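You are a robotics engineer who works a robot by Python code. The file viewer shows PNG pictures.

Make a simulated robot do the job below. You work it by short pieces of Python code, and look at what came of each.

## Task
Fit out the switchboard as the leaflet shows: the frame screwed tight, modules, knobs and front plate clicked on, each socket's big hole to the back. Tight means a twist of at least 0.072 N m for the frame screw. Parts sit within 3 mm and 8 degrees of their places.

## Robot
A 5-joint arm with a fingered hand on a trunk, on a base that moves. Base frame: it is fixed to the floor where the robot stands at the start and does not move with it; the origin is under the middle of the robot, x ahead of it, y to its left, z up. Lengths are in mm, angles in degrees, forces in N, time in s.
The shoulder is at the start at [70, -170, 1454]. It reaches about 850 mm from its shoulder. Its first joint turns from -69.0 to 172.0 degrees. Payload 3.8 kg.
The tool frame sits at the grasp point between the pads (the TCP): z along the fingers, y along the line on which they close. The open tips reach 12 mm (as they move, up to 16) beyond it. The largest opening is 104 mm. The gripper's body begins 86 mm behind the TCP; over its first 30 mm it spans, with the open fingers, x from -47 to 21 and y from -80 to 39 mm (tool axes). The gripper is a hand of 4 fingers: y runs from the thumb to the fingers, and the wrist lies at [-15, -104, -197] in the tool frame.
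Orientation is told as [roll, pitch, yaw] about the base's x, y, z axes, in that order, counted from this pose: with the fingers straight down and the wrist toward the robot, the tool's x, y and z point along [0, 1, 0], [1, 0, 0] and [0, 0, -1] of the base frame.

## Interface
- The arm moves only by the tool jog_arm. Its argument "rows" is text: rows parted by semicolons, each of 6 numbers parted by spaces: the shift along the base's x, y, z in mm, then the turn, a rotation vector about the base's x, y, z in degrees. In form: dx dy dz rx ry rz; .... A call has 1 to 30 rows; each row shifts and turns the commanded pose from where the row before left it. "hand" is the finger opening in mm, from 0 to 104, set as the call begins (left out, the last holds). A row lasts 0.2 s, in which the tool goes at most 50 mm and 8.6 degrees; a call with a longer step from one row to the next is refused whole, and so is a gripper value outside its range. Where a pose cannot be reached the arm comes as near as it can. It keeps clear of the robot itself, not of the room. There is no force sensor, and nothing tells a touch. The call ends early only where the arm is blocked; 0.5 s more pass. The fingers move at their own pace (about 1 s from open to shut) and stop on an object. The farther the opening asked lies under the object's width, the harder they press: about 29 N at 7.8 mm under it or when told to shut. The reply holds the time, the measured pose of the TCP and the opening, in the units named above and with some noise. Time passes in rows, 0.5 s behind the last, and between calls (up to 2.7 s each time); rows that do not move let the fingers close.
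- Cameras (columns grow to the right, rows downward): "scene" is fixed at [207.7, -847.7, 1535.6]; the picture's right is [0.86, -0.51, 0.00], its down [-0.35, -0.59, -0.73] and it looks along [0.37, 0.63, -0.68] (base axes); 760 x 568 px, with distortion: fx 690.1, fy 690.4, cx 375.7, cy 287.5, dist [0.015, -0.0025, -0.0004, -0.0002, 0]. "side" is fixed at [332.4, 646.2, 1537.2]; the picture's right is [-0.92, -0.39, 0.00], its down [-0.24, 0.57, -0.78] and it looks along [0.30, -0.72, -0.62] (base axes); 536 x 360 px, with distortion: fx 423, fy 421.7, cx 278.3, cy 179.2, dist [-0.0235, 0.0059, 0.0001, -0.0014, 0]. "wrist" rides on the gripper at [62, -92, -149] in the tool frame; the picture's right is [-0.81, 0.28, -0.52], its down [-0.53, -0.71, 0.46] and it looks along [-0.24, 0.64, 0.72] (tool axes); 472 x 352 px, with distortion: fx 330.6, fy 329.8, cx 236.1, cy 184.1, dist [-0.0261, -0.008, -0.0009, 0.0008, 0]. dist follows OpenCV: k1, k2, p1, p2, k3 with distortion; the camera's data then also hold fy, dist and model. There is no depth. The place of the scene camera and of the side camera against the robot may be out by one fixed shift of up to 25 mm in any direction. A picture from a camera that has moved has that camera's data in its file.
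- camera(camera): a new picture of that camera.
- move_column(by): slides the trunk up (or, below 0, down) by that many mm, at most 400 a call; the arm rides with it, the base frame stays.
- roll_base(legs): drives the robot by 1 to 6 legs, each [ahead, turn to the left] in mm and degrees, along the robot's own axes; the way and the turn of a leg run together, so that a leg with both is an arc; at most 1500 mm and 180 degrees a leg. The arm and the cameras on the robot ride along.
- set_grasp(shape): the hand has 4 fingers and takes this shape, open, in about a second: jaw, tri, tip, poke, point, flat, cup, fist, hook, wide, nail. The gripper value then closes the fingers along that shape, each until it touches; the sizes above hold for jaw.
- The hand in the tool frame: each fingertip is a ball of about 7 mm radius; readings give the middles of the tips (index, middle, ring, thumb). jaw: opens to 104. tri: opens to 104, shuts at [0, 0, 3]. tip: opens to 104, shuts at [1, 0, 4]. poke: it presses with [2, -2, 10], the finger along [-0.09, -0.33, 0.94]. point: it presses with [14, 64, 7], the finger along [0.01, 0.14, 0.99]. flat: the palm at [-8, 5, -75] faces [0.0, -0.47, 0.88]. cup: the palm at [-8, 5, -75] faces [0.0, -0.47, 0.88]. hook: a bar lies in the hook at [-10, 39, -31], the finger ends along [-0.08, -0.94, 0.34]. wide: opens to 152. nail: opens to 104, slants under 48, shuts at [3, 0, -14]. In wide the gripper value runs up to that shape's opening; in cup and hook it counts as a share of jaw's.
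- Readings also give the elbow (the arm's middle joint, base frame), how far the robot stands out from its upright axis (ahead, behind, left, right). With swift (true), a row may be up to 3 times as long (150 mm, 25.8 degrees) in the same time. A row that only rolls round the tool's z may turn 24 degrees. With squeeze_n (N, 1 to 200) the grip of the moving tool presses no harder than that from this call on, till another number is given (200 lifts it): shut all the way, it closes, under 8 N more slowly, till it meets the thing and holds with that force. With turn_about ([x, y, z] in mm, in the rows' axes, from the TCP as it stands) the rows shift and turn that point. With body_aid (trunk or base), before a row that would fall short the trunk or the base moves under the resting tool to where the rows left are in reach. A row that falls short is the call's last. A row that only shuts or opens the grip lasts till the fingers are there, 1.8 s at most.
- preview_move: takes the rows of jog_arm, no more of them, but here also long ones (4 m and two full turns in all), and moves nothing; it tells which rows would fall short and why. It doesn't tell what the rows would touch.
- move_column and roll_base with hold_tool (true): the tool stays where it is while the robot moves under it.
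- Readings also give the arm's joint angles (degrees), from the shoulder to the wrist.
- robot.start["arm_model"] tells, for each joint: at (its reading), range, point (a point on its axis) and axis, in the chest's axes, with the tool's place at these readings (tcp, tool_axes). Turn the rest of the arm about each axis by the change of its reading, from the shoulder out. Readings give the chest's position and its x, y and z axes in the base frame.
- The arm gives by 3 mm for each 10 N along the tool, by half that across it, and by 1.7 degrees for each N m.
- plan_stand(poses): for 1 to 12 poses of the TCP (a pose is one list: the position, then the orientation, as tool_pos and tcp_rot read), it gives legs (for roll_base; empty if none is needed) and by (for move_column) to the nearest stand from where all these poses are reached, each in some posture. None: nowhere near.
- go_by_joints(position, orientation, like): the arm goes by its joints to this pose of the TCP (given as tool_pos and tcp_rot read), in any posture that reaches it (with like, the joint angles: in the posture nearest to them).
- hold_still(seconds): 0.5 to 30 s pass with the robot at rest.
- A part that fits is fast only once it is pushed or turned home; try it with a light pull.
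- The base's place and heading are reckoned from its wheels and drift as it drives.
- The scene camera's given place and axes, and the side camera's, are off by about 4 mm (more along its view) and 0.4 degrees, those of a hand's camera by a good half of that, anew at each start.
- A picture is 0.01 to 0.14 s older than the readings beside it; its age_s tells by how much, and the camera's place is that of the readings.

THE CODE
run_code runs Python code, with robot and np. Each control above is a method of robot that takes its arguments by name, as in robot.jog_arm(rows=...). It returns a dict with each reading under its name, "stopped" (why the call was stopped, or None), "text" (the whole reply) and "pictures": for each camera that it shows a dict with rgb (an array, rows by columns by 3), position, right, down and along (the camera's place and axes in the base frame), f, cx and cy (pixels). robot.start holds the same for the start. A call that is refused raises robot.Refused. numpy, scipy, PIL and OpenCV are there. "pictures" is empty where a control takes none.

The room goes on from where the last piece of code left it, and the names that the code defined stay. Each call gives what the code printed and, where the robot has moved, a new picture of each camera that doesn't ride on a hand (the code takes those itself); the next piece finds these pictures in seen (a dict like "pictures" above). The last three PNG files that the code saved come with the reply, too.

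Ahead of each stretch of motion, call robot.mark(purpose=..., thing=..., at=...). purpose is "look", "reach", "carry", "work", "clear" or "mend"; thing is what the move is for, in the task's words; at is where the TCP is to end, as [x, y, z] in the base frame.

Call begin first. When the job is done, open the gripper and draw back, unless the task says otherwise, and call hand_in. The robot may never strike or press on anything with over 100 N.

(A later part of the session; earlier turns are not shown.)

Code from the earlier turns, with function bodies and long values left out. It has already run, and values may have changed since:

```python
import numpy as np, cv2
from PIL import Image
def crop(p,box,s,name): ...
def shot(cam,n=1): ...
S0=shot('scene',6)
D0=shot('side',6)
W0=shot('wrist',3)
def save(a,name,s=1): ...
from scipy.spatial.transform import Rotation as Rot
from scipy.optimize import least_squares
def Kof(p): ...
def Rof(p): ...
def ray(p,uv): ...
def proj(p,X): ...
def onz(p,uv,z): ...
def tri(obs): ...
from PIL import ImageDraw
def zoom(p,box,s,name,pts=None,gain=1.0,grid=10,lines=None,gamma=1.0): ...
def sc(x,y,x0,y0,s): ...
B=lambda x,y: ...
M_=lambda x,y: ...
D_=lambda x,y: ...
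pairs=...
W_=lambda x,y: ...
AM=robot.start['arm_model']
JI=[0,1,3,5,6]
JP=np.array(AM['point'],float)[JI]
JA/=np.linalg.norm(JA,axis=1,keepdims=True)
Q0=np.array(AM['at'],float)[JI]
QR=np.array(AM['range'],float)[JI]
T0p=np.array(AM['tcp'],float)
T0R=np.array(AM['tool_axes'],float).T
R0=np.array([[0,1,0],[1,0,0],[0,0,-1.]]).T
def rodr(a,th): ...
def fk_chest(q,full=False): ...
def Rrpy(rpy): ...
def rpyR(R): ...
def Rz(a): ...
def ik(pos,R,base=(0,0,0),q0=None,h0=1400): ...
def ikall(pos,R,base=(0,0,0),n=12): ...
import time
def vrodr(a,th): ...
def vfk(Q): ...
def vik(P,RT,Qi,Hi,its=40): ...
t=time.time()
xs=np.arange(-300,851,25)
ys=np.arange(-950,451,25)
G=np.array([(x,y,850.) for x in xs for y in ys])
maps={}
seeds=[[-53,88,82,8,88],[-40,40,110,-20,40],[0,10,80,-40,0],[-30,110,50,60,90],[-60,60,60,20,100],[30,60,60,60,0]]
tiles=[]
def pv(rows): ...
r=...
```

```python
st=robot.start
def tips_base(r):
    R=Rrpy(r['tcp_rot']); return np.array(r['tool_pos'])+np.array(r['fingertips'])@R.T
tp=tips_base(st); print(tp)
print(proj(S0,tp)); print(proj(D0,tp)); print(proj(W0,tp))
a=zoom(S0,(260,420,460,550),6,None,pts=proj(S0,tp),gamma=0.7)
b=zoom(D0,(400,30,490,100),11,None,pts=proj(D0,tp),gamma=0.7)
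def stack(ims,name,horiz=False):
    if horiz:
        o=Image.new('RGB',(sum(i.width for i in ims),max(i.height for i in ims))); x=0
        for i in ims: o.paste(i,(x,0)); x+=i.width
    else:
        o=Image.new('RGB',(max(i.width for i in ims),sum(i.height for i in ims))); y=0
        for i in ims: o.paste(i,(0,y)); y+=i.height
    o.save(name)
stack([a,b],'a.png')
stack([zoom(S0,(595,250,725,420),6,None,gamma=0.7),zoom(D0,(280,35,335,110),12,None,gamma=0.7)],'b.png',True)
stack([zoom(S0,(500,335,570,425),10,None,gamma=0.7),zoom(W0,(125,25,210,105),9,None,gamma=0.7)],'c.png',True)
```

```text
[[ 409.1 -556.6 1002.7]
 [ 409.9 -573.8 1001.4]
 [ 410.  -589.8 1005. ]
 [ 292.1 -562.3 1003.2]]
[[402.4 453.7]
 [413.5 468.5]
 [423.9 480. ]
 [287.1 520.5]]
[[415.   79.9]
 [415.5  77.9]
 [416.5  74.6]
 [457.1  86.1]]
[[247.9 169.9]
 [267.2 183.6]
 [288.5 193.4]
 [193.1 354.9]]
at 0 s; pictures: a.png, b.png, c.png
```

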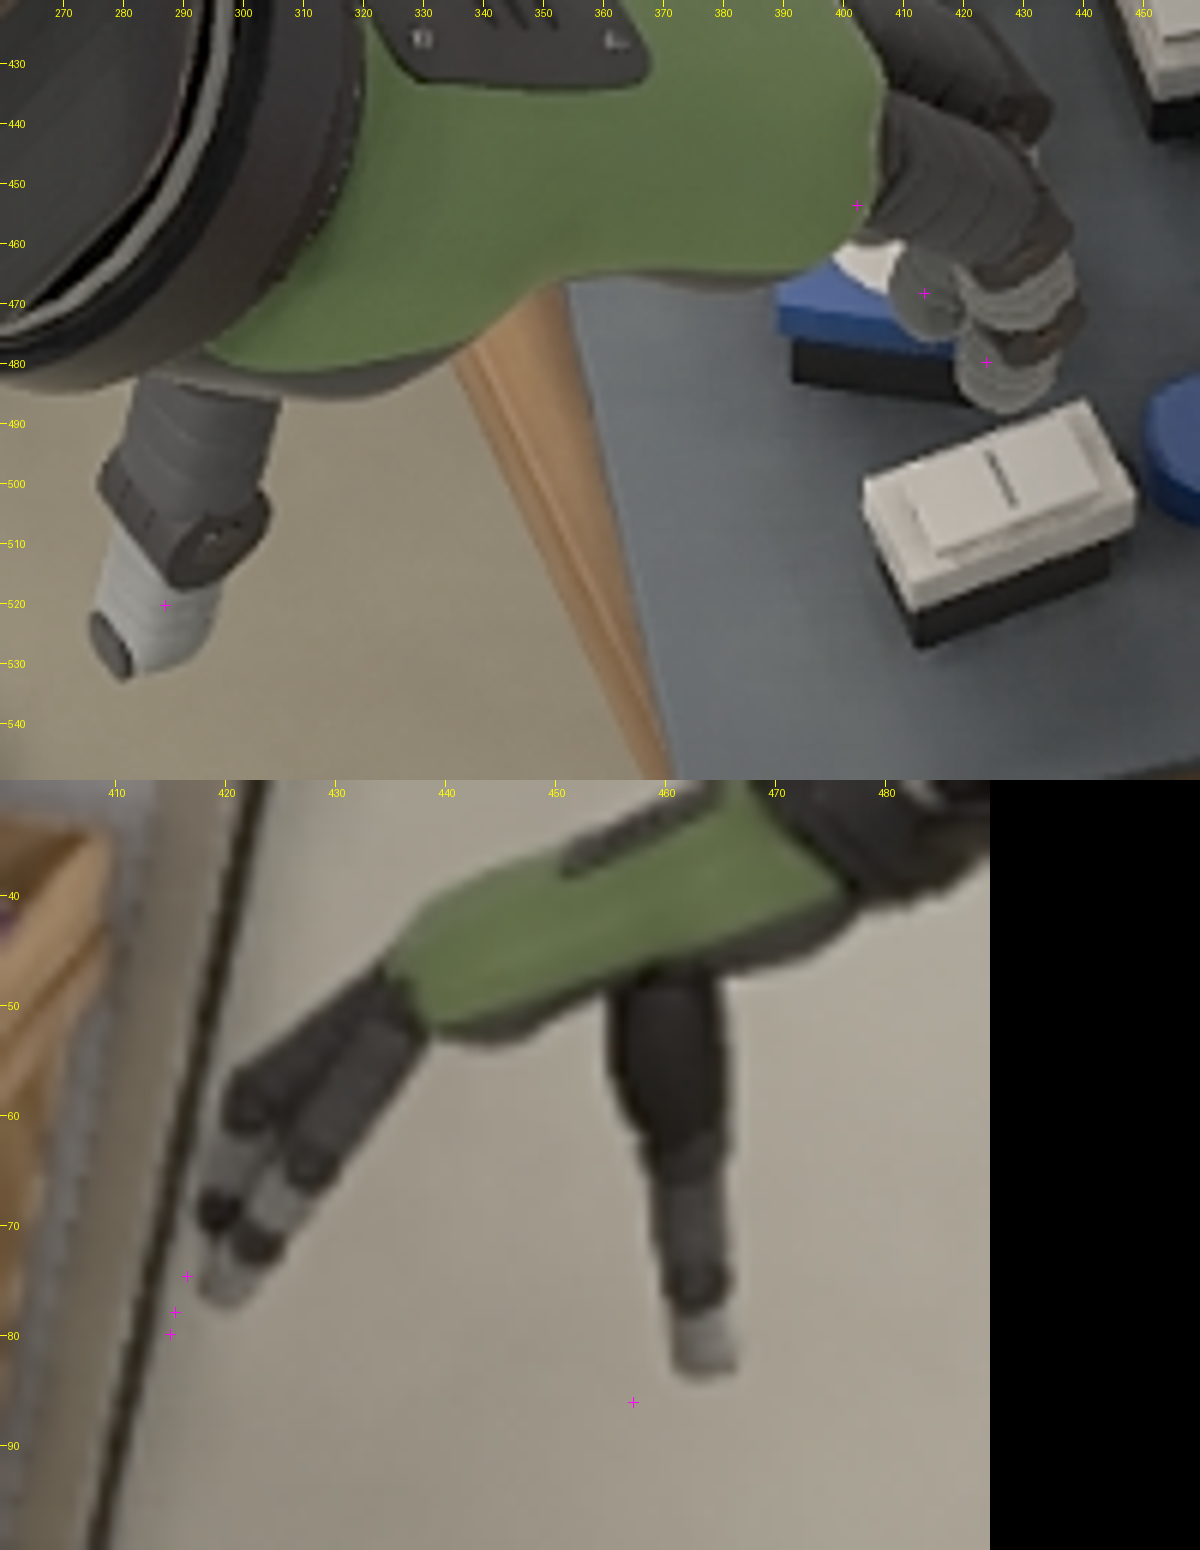

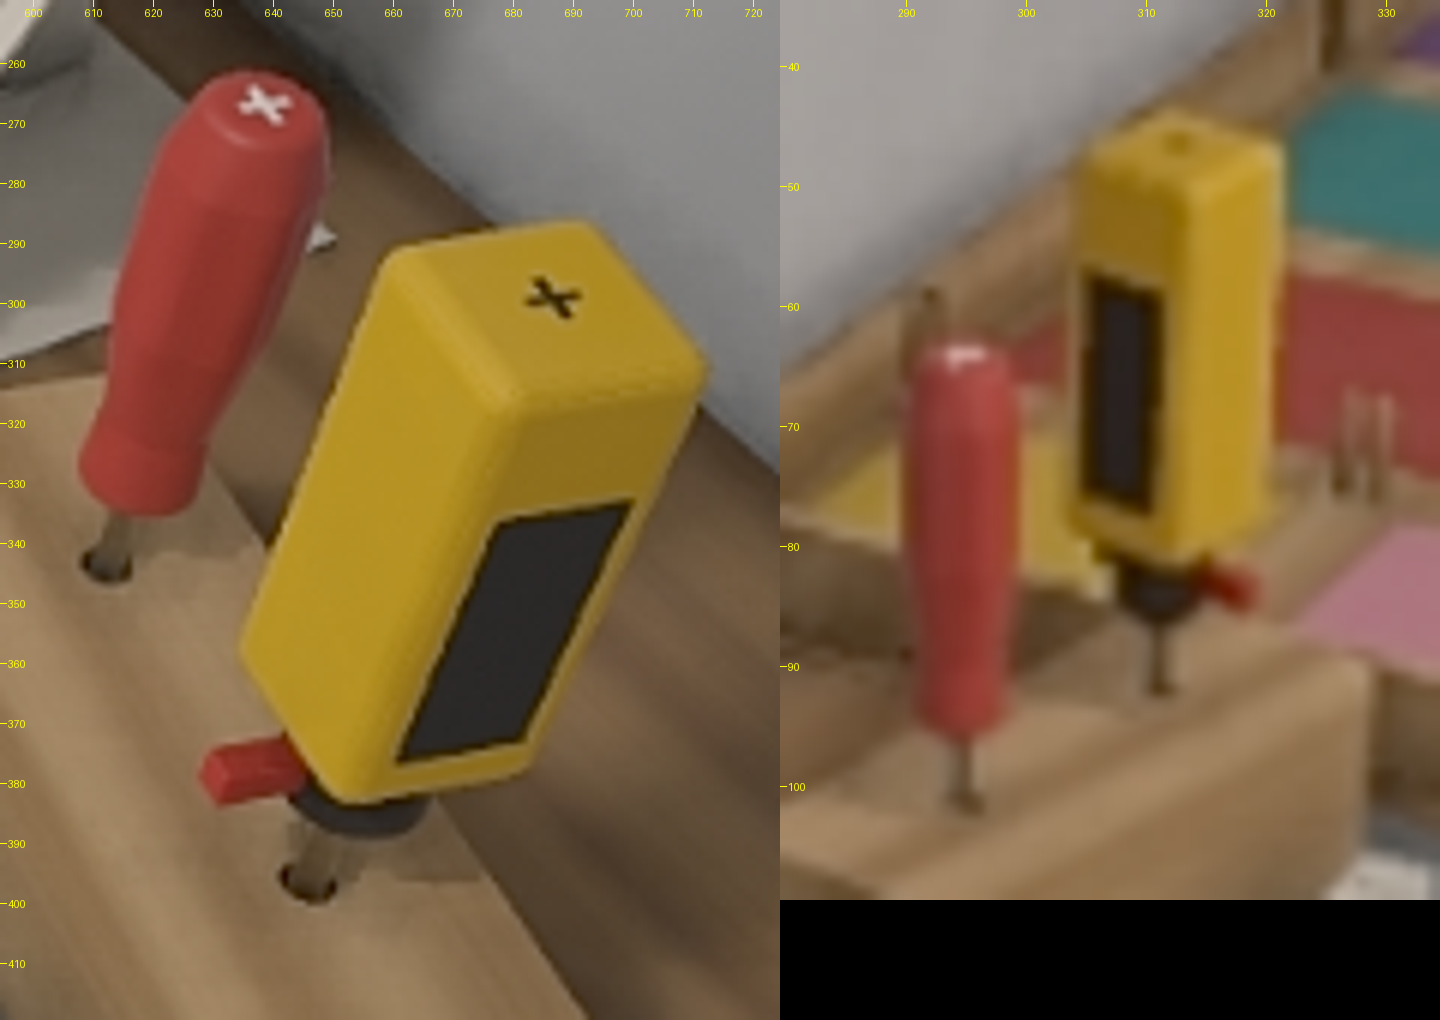

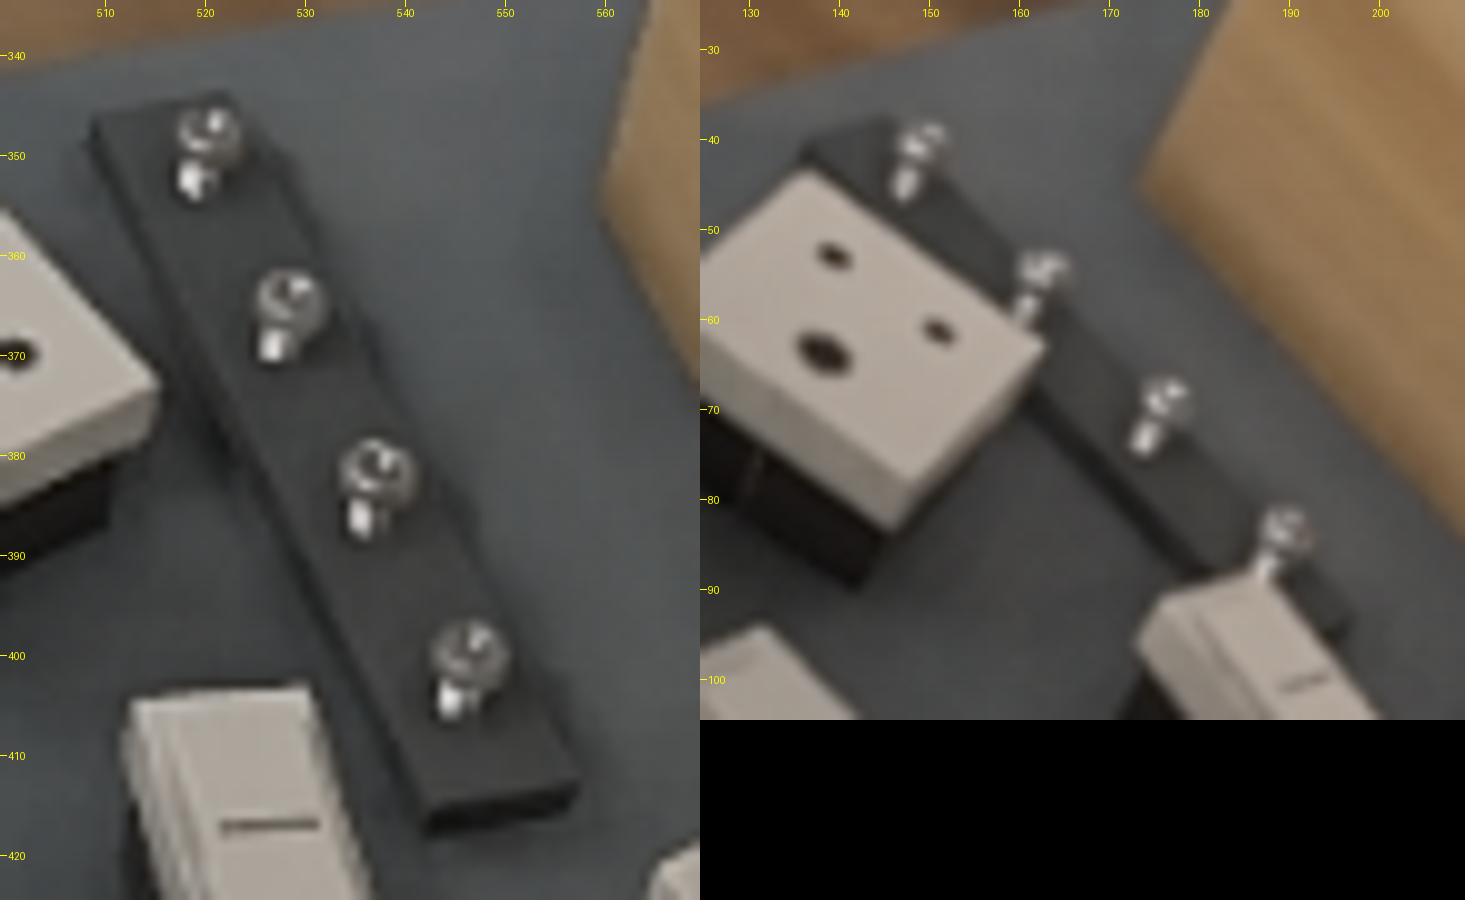

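```python
def blob(p,uv,r=3,sign=-1,ch=None):
    a=p['rgb'].mean(2) if ch is None else p['rgb']@np.array(ch,float)
    u,v=uv
    for it in range(4):
        x0,y0=int(round(u)),int(round(v)); R_=int(np.ceil(r))+1
        yy,xx=np.mgrid[y0-R_:y0+R_+1,x0-R_:x0+R_+1]
        w=a[yy,xx]*sign; d=np.hypot(xx-u,yy-v); m=d<=r
        bg=np.median(w[(d>r-1)&(d<=r+0.7)]); w=np.clip(w-bg-0.15*(w[m].max()-bg),0,None)*m
        u,v=(w*xx).sum()/w.sum(),(w*yy).sum()/w.sum()
    return np.array([u,v])
OBS={}
for k,(a,b) in pairs.items():
    if k.startswith('fh'): a=blob(S0,a,3.5); b=blob(D0,b,3.5)
    if k=='ring': a=blob(S0,a,2.5); b=blob(D0,b,3)
    OBS[k]={'S':np.array(a),'D':np.array(b)}
OBS['orangepin']['W']=np.array(W_(163,193)); OBS['greenbtn']['W']=np.array(W_(241,149)); OBS['redhole']['W']=np.array(W_(567,79)); OBS['yelhole']['W']=np.array(W_(659,177))
OBS['leaf_br']['W']=np.array(W_(377,54))
for k,a,b in [('s1big',M_(494,363),W_(347,160)),('s1a',M_(518,331),W_(350,133)),('s1b',M_(544,361),W_(379,154)),('s2big',M_(753,665),W_(593,341)),('s2a',M_(694,644),W_(562,337)),('s2b',M_(705,689),W_(581,363))]:
    rr=5 if 'big' in k else 3.5
    OBS[k]={'S':blob(S0,a,rr),'W':blob(W0,b,rr-0.7)}
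OBS['mat_fr']={'S':np.array(M_(169,946)),'W':np.array(W_(339,686)),'D':np.array(D_(1036,340))}
OBS['blk_r']={'S':np.array(M_(1134,534)),'W':np.array(W_(734,220))}
OBS['blk_f']={'S':np.array(M_(921,668)),'W':np.array(W_(629,316))}
OBS['board_br']={'S':np.array(B(1248,922)),'W':np.array(W_(216,14))}
known={'thumb':(tp[3],{'S':(286,522),'D':(463.3,81)}),'ringf':(tp[2],{'S':(427,480.5)}),'mid':(tp[1],{'S':(415.5,467.5)}),'idx':(tp[0],{'D':(420,74.8)})}
def adj(p,dt,dr):
    q=dict(p); R=Rof(p)@Rot.from_rotvec(np.radians(dr)).as_matrix().T
    q['position']=np.array(p['position'])+dt; q['right'],q['down'],q['along']=R; return q
keys=list(OBS)
C0={'S':S0,'D':D0,'W':W0}
def cams(x): return {'S':adj(S0,x[0:3]+x[3:6],x[6:9]),'D':adj(D0,x[0:3]+x[9:12],x[12:15]),'W':adj(W0,x[15:18],x[18:21])}
def res(x):
    C=cams(x); X=x[21:].reshape(-1,3); r=[x[0:3]/15,x[3:6]/4,x[6:9]/.4,x[9:12]/4,x[12:15]/.4,x[15:18]/2,x[18:21]/.25]
    for k,Xi in zip(keys,X):
        for c,uv in OBS[k].items(): r.append((proj(C[c],Xi)[0]-uv)/0.5)
    for k,(Xi,o) in known.items():
        for c,uv in o.items(): r.append((proj(C[c],Xi)[0]-uv)/1.2)
    ix=lambda k:X[keys.index(k)]
    for grp in (['fh_bl','fh_fl','fh_br','fh_fr','ring'],['box_fl','box_bl','box_br','box_fr'],['plate_fl','plate_bl','plate_br','plate_fr'],['s1big','s1a','s1b','s2big','s2a','s2b'],['leaf_tl','leaf_tr'],['leaf_bl','leaf_br']):
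        z=np.array([ix(k)[2] for k in grp]); r.append((z-z.mean())/0.3)
    r.append((ix('redtop')-ix('redhole'))[:2]/2); r.append((ix('yeltop')-ix('yelhole'))[:2]/2)
    return np.concatenate(r)
x0=np.r_[np.zeros(21),np.concatenate([tri([(C0[c],uv) for c,uv in OBS[k].items()])[0] for k in keys])]
sol=least_squares(res,x0,loss='soft_l1',f_scale=2); x=sol.x
print(np.round(x[:21].reshape(-1,3),2).tolist()); CC=cams(x); PT=dict(zip(keys,x[21:].reshape(-1,3)))
for k in keys: print(k,PT[k],[ (c,np.round(proj(CC[c],PT[k])[0]-uv,1).tolist()) for c,uv in OBS[k].items()])
def ortho(p,z,xr,yr,s,name=None,gamma=0.8,grid=50,pts=None,lines=None):
    xs=np.arange(xr[1],xr[0],-1/s); ys=np.arange(yr[1],yr[0],-1/s)
    YY,XX=np.meshgrid(ys,xs); uv=proj(p,np.c_[XX.ravel(),YY.ravel(),np.full(XX.size,z)]).reshape(*XX.shape,2).astype(np.float32)
    a=cv2.remap(np.asarray(p['rgb'],np.float32),uv[...,0],uv[...,1],cv2.INTER_CUBIC)
    im=Image.fromarray(np.clip(255*(np.clip(a,0,255)/255)**gamma,0,255).astype(np.uint8)); d=ImageDraw.Draw(im)
    T=lambda x,y:((yr[1]-y)*s,(xr[1]-x)*s)
    for g in range(int(np.ceil(xr[0]/grid))*grid,int(xr[1])+1,grid):
        Y=T(g,0)[1]; d.line([(0,Y),(8,Y)],fill=(255,255,0)); d.text((10,Y-5),str(g),fill=(255,255,0))
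    for g in range(int(np.ceil(yr[0]/grid))*grid,int(yr[1])+1,grid):
        X=T(0,g)[0]; d.line([(X,0),(X,8)],fill=(255,255,0)); d.text((X-10,9),str(g),fill=(255,255,0))
    if pts is not None:
        for q in pts:
            X,Y=T(q[0],q[1]); d.line([(X-5,Y),(X+5,Y)],fill=(255,0,255)); d.line([(X,Y-5),(X,Y+5)],fill=(255,0,255))
    if lines is not None:
        for L in lines: d.line([T(q[0],q[1]) for q in L],fill=(0,255,255))
    if name: im.save(name)
    return im
ortho(CC['S'],PT['s1big'][2],(420,850),(-700,-280),3,'a.png')
ortho(CC['W'],PT['s1big'][2],(420,850),(-700,-280),3,'b.png')
ortho(CC['S'],PT['leaf_br'][2],(0,1100),(-900,500),1,'c.png',grid=100)
```

```text
[[6.15, 5.49, -15.43], [-0.94, 1.13, -0.32], [0.1, -0.02, 0.34], [1.38, -0.73, -0.66], [0.01, -0.34, -0.0], [-0.14, 2.06, 1.43], [-0.03, 0.02, -0.01]]
ring [609.3 284.  825.9] [('S', [0.0, 0.0]), ('D', [0.0, 0.0])]
fh_bl [582.1 280.9 825.9] [('S', [0.0, -0.1]), ('D', [0.1, 0.0])]
fh_fl [510.6 273.2 825.8] [('S', [-0.1, -0.3]), ('D', [0.0, -0.2])]
fh_br [604.8  74.1 825.9] [('S', [0.0, 0.2]), ('D', [-0.0, 0.2])]
fh_fr [533.1  66.1 825.9] [('S', [0.0, 0.1]), ('D', [-0.0, 0.1])]
box_fl [544.1 -22.9 852.9] [('S', [0.5, -0.1]), ('D', [0.5, 0.7])]
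box_bl [702.8 -36.4 852.8] [('S', [-0.2, -0.1]), ('D', [-0.1, -0.6])]
box_br [ 677.  -275.4  852.8] [('S', [-0.4, 0.3]), ('D', [-0.9, -0.8])]
box_fr [ 520.2 -258.9  852.9] [('S', [-0.2, 0.2]), ('D', [-0.5, -0.2])]
board_fl [526.9  -1.4 815.1] [('S', [0.4, -0.2]), ('D', [0.5, 0.3])]
orangepin [ 528.2 -368.   844. ] [('S', [0.1, 0.4]), ('D', [-0.3, -0.7]), ('W', [-0.3, -0.1])]
oknob [ 477.6 -319.2  819.8] [('S', [-0.2, 0.1]), ('D', [-0.3, -0.2])]
greenbtn [ 585.1 -374.   839.3] [('S', [-0.0, 0.0]), ('D', [-0.1, -0.1]), ('W', [-0.0, 0.0])]
plate_fl [650.2 303.9 830.3] [('S', [-0.2, -0.0]), ('D', [-0.1, -0.2])]
plate_bl [814.6 324.  830.4] [('S', [-0.0, 0.4]), ('D', [-0.1, 0.1])]
plate_br [841.4  80.5 830.3] [('S', [-0.1, -0.1]), ('D', [-0.0, -0.2])]
plate_fr [678.8  63.1 830.3] [('S', [0.0, 0.0]), ('D', [0.0, 0.0])]
redtop [ 766.3 -484.  1007. ] [('S', [0.0, -0.0]), ('D', [0.3, 0.0])]
yeltop [ 739.5 -565.  1035. ] [('S', [0.1, -0.0]), ('D', [0.4, 0.2])]
redhole [ 765.  -485.   879.2] [('S', [0.1, -0.2]), ('D', [0.1, 0.4]), ('W', [0.0, 0.1])]
yelhole [ 738.6 -565.8  880. ] [('S', [-0.0, 0.2]), ('D', [-0.1, 0.1]), ('W', [-0.0, -0.4])]
leaf_tl [ 961.   30. 1065.] [('S', [0.2, -0.2]), ('D', [0.2, 0.4])]
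leaf_tr [ 917.7 -387.8 1065. ] [('S', [0.0, -0.1]), ('D', [0.1, 0.1])]
leaf_br [ 770.6 -371.8  804.7] [('S', [-0.5, -0.7]), ('D', [-0.4, -0.6]), ('W', [0.4, 0.8])]
leaf_bl [813.7  46.3 804.8] [('S', [0.1, 0.2]), ('D', [-0.1, 0.2])]
s1big [ 625.  -413.9  838.6] [('S', [-0.1, 0.1]), ('W', [0.1, -0.1])]
s1a [ 645.2 -404.9  838.6] [('S', [-0.0, 0.1]), ('W', [0.0, -0.1])]
s1b [ 644.7 -423.7  838.6] [('S', [0.0, 0.1]), ('W', [-0.0, -0.1])]
s2big [ 619.6 -581.1  838.6] [('S', [0.0, 0.1]), ('W', [-0.1, -0.1])]
s2a [ 606.7 -563.2  838.6] [('S', [0.0, 0.1]), ('W', [-0.0, -0.1])]
s2b [ 597.6 -580.   838.6] [('S', [-0.0, -0.0]), ('W', [0.0, -0.0])]
mat_fr [ 384.7 -548.9  803.7] [('S', [0.3, -0.2]), ('W', [0.1, 0.1]), ('D', [1.0, 0.6])]
blk_r [ 756.4 -625.7  878.5] [('S', [-0.0, 0.1]), ('W', [-0.0, -0.2])]
blk_f [ 692.6 -604.1  810.2] [('S', [0.1, -0.2]), ('W', [-0.0, 0.3])]
board_br [ 693.6 -297.   814.4] [('S', [0.0, 0.0]), ('W', [-0.0, -0.0])]
at 0 s; pictures: a.png, b.png, c.png
```

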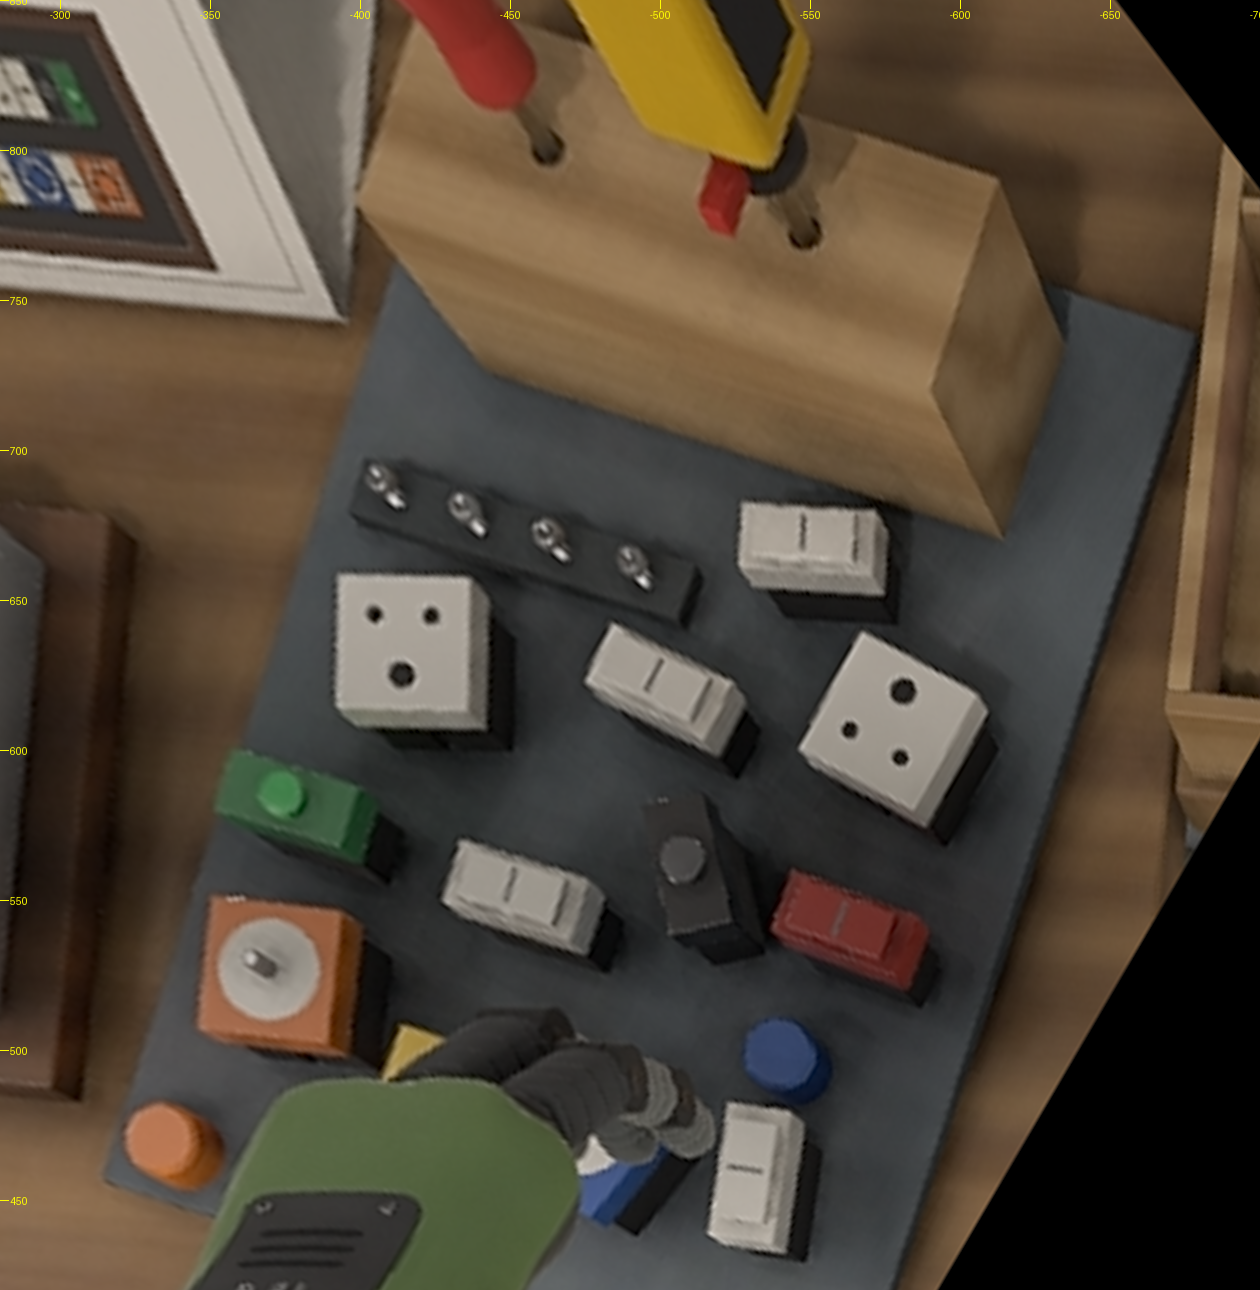

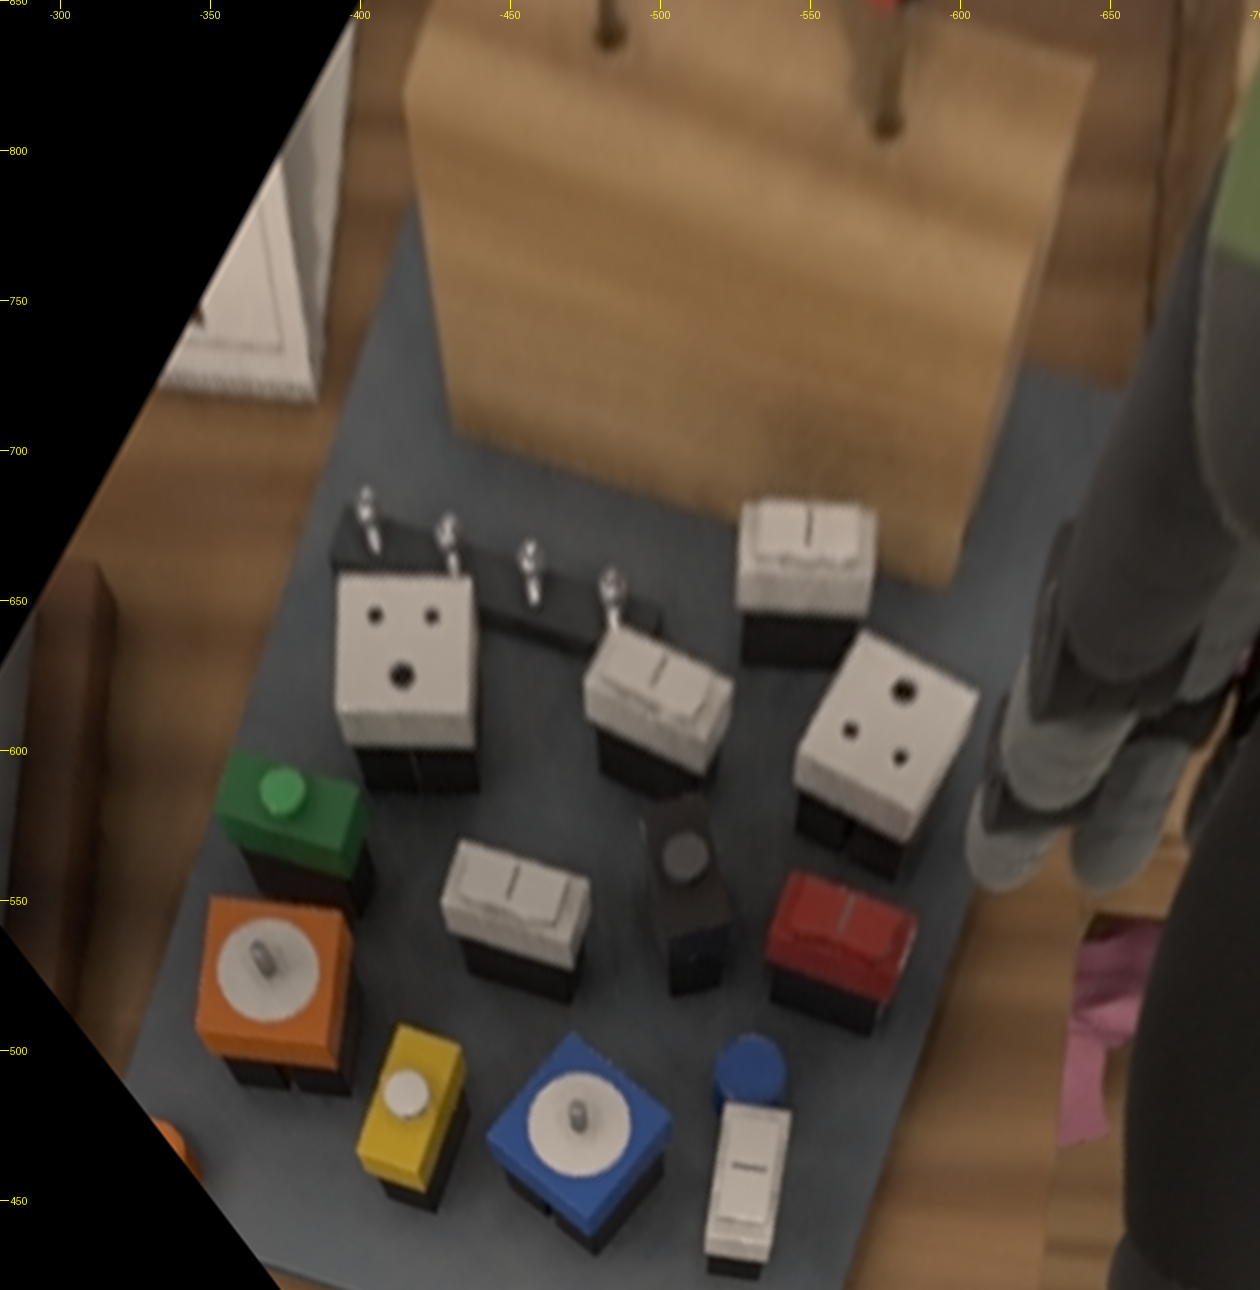

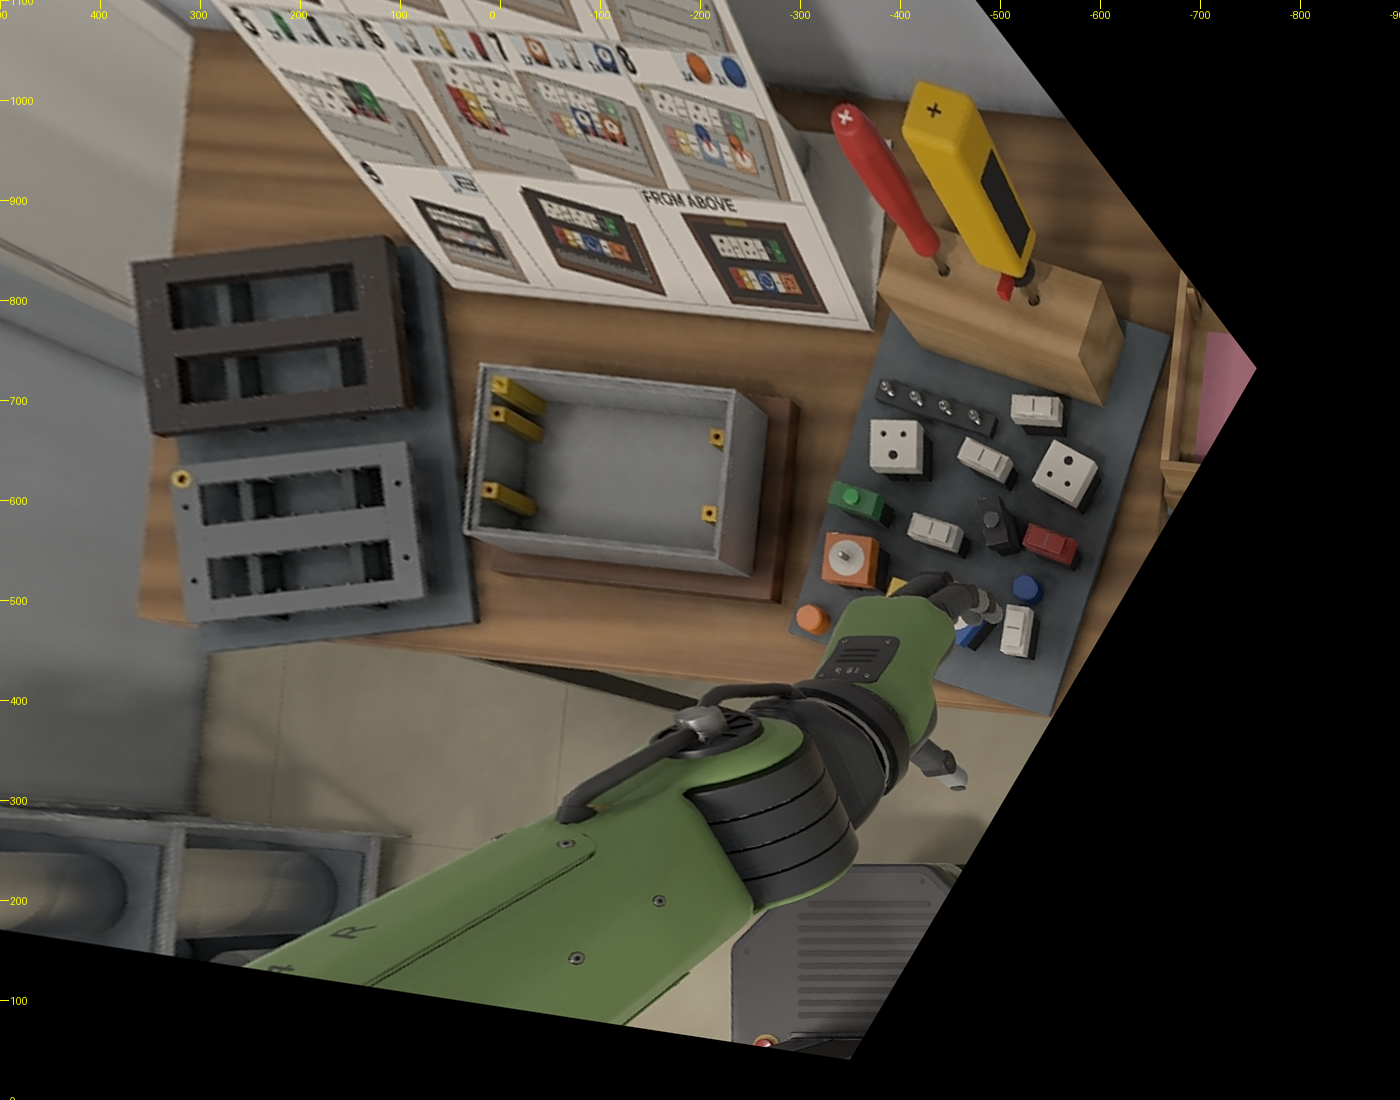

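```python
import os; print(os.cpu_count())
print('right front leg foot',onz(CC['D'],D_(923,703),0),onz(CC['W'],W_(205,850),0))
print('left leg',onz(CC['S'],[(234,262),(246,330)],400))
stack([zoom(S0,(0,200,360,568),2.5,None,gamma=0.6,grid=20),zoom(D0,(0,200,536,360),2.2,None,gamma=0.6,grid=20)],'a.png')
for z in (150,250,350): print(z,onz(CC['S'],[(97,443),(140,450),(197,520),(0,477)],z),onz(CC['D'],D_(1135,866),z))
def show(pos,yaw):
    for x in ikall(pos,Rrpy([0,0,yaw]),n=10):
        _,_,pts,_=fk_chest(x[:5],True)
        print(pos,yaw,x,'elbow',pts[2]+[0,0,x[5]])
for pos,yaw in [((300,-480,850),-90),((400,-480,850),-80),((400,-420,850),-60),((550,-380,850),-40),((350,-520,850),0),((350,-520,850),-20),((350,-520,850),30),((400,-400,850),80),((600,-170,850),0),((600,-190,850),0)]: show(pos,yaw)
```

```text
2
right front leg foot [[ 440.  -598.6    0. ]] [[ 424.7 -611.3    0. ]]
left leg [[568.1 459.2 400. ]
 [503.4 227.1 400. ]]
150 [[126.4 302.2 150. ]
 [207.3 232.  150. ]
 [261.2  -3.4 150. ]
 [-82.7 321.3 150. ]] [[  88.5 -309.6  150. ]]
250 [[132.7 218.7 250. ]
 [207.7 153.6 250. ]
 [257.7 -64.6 250. ]
 [-61.1 236.4 250. ]] [[ 106.8 -239.5  250. ]]
350 [[ 139.   135.2  350. ]
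 [ 208.1   75.3  350. ]
 [ 254.2 -125.7  350. ]
 [ -39.5  151.6  350. ]] [[ 125.2 -169.5  350. ]]
(300, -480, 850) -90 [ -18.6   38.5   97.6  -82.8  101.5 1393.6] elbow [  13.2 -380.4 1132.4]
(400, -420, 850) -60 [  -9.9   35.3  105.9  -80.2   71.2 1333.8] elbow [  51.4 -365.5 1056.1]
(350, -520, 850) 0 [ -53.    87.4   90.6   -0.6   87.4 1307.2] elbow [  75.7 -508.3 1274.6]
(350, -520, 850) -20 [ -54.4   88.7   98.   -19.9  104.9 1307.3] elbow [  80.8 -508.5 1278.8]
(350, -520, 850) 30 [ -55.5   94.2   80.2   27.4   69.6 1280.4] elbow [ 107.2 -507.7 1270.1]
(400, -400, 850) 80 [ -57.9  119.5   86.5   46.5   50.2 1208.9] elbow [ 227.5 -464.5 1273. ]
(400, -400, 850) 80 [-14.1 141.6  50.6 112.1  89.3 690.8] elbow [ 163.6 -379.8  941.9]
(600, -170, 850) 0 [ 127.4    1.5   21.  -111.4   -1.5  591.8] elbow [ 321.6 -177.9  821.6]
(600, -190, 850) 0 [ 127.2    3.4   21.2 -111.4   -3.4  593.1] elbow [ 322.  -188.9  821.8]
at 0 s; pictures: a.png
```

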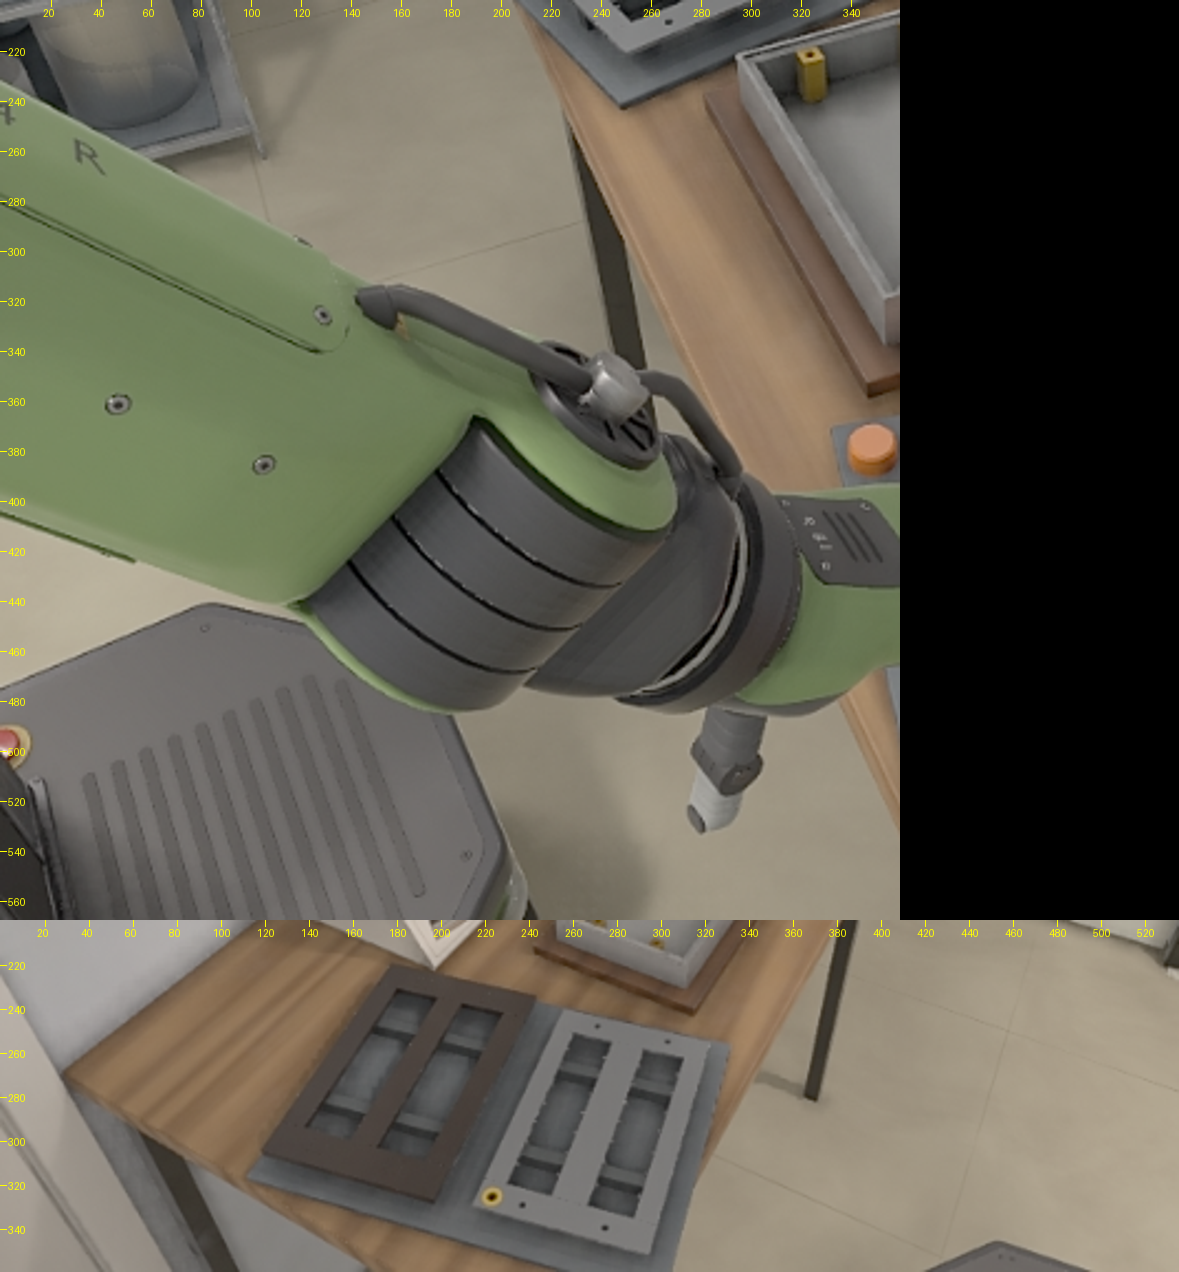

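```python
t=time.time()
# analytic-style seed from an idealised arm, then Newton on the true model
def seed(P,RT):
    W=P+RT@np.array([-15,-104,-197.]); a7=RT@np.array([0,0.602,0.799])
    out=[]
    return W,a7
TX=np.arange(-100,801,20.); TY=np.arange(-860,-199,20.); TW=np.arange(-140,131,5.)
G=np.array([(x,y,850.) for x in TX for y in TY])
TAB={}
for br,s,w0 in (('M',[-53,88,85,0,85],0),('L',[-15,38,100,-80,90],-80)):
    T=np.full((len(TW),len(G),6),np.nan)
    for iw,yaw in enumerate(TW):
        if br=='M' and yaw<-80 or br=='L' and yaw>-10: continue
        s2=np.array(s,float)
        if br=='M': s2[3]+=0.6*yaw; s2[4]-=0.5*yaw
        else: s2[4]=-yaw+10
        X,e,pts=vik(G,np.tile(Rrpy([0,0,yaw]),(len(G),1,1)),np.tile(s2,(len(G),1)),np.full(len(G),1330.),25)
        ok=(e<0.5)&(pts[:,2,2]+X[:,5]>980)
        T[iw,ok]=X[ok]
    TAB[br]=T.reshape(len(TW),len(TX),len(TY),6)
print(time.time()-t)
def tile(br,yaw):
    b=TAB[br][list(TW).index(yaw)]
    mg=np.minimum(b[...,:5]-QR[:,0],QR[:,1]-b[...,:5]).min(-1)
    h=np.where(mg>3,b[...,5],np.nan)[::-1,::-1]
    im=cv2.applyColorMap(np.clip((np.nan_to_num(h)-1000)/490*255,0,255).astype(np.uint8),cv2.COLORMAP_JET)[:,:,::-1].copy(); im[np.isnan(h)]=255
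    im=cv2.resize(im,None,fx=5,fy=5,interpolation=cv2.INTER_NEAREST)
    pt=lambda x,y:(int((-200-y)/4+2),int((800-x)/4+2))
    for g in range(-800,801,200):
        cv2.line(im,pt(g,-200),pt(g,-860),(150,150,150),1); cv2.line(im,pt(800,g),pt(-100,g),(150,150,150),1)
    cv2.putText(im,br+str(yaw),(5,20),0,0.6,(0,0,0),2); im[:,-1]=0; im[-1]=0
    return im
r1=[tile('L',y) for y in range(-140,-59,10)]; r2=[tile('L',y) for y in range(-50,-9,10)]+[tile('M',y) for y in range(-60,-29,10)]
r3=[tile('M',y) for y in range(-20,61,10)]; r4=[tile('M',y) for y in range(70,131,10)]+[tile('M',-70),tile('M',-80)]
Image.fromarray(np.vstack([np.hstack(r) for r in (r1,r2,r3,r4)])).save('map.png')
print(onz(CC['S'],[(105,263)],0))
```

```text
51.064982652664185
[[ 320. 1138.    0.]]
at 0 s; pictures: map.png
```

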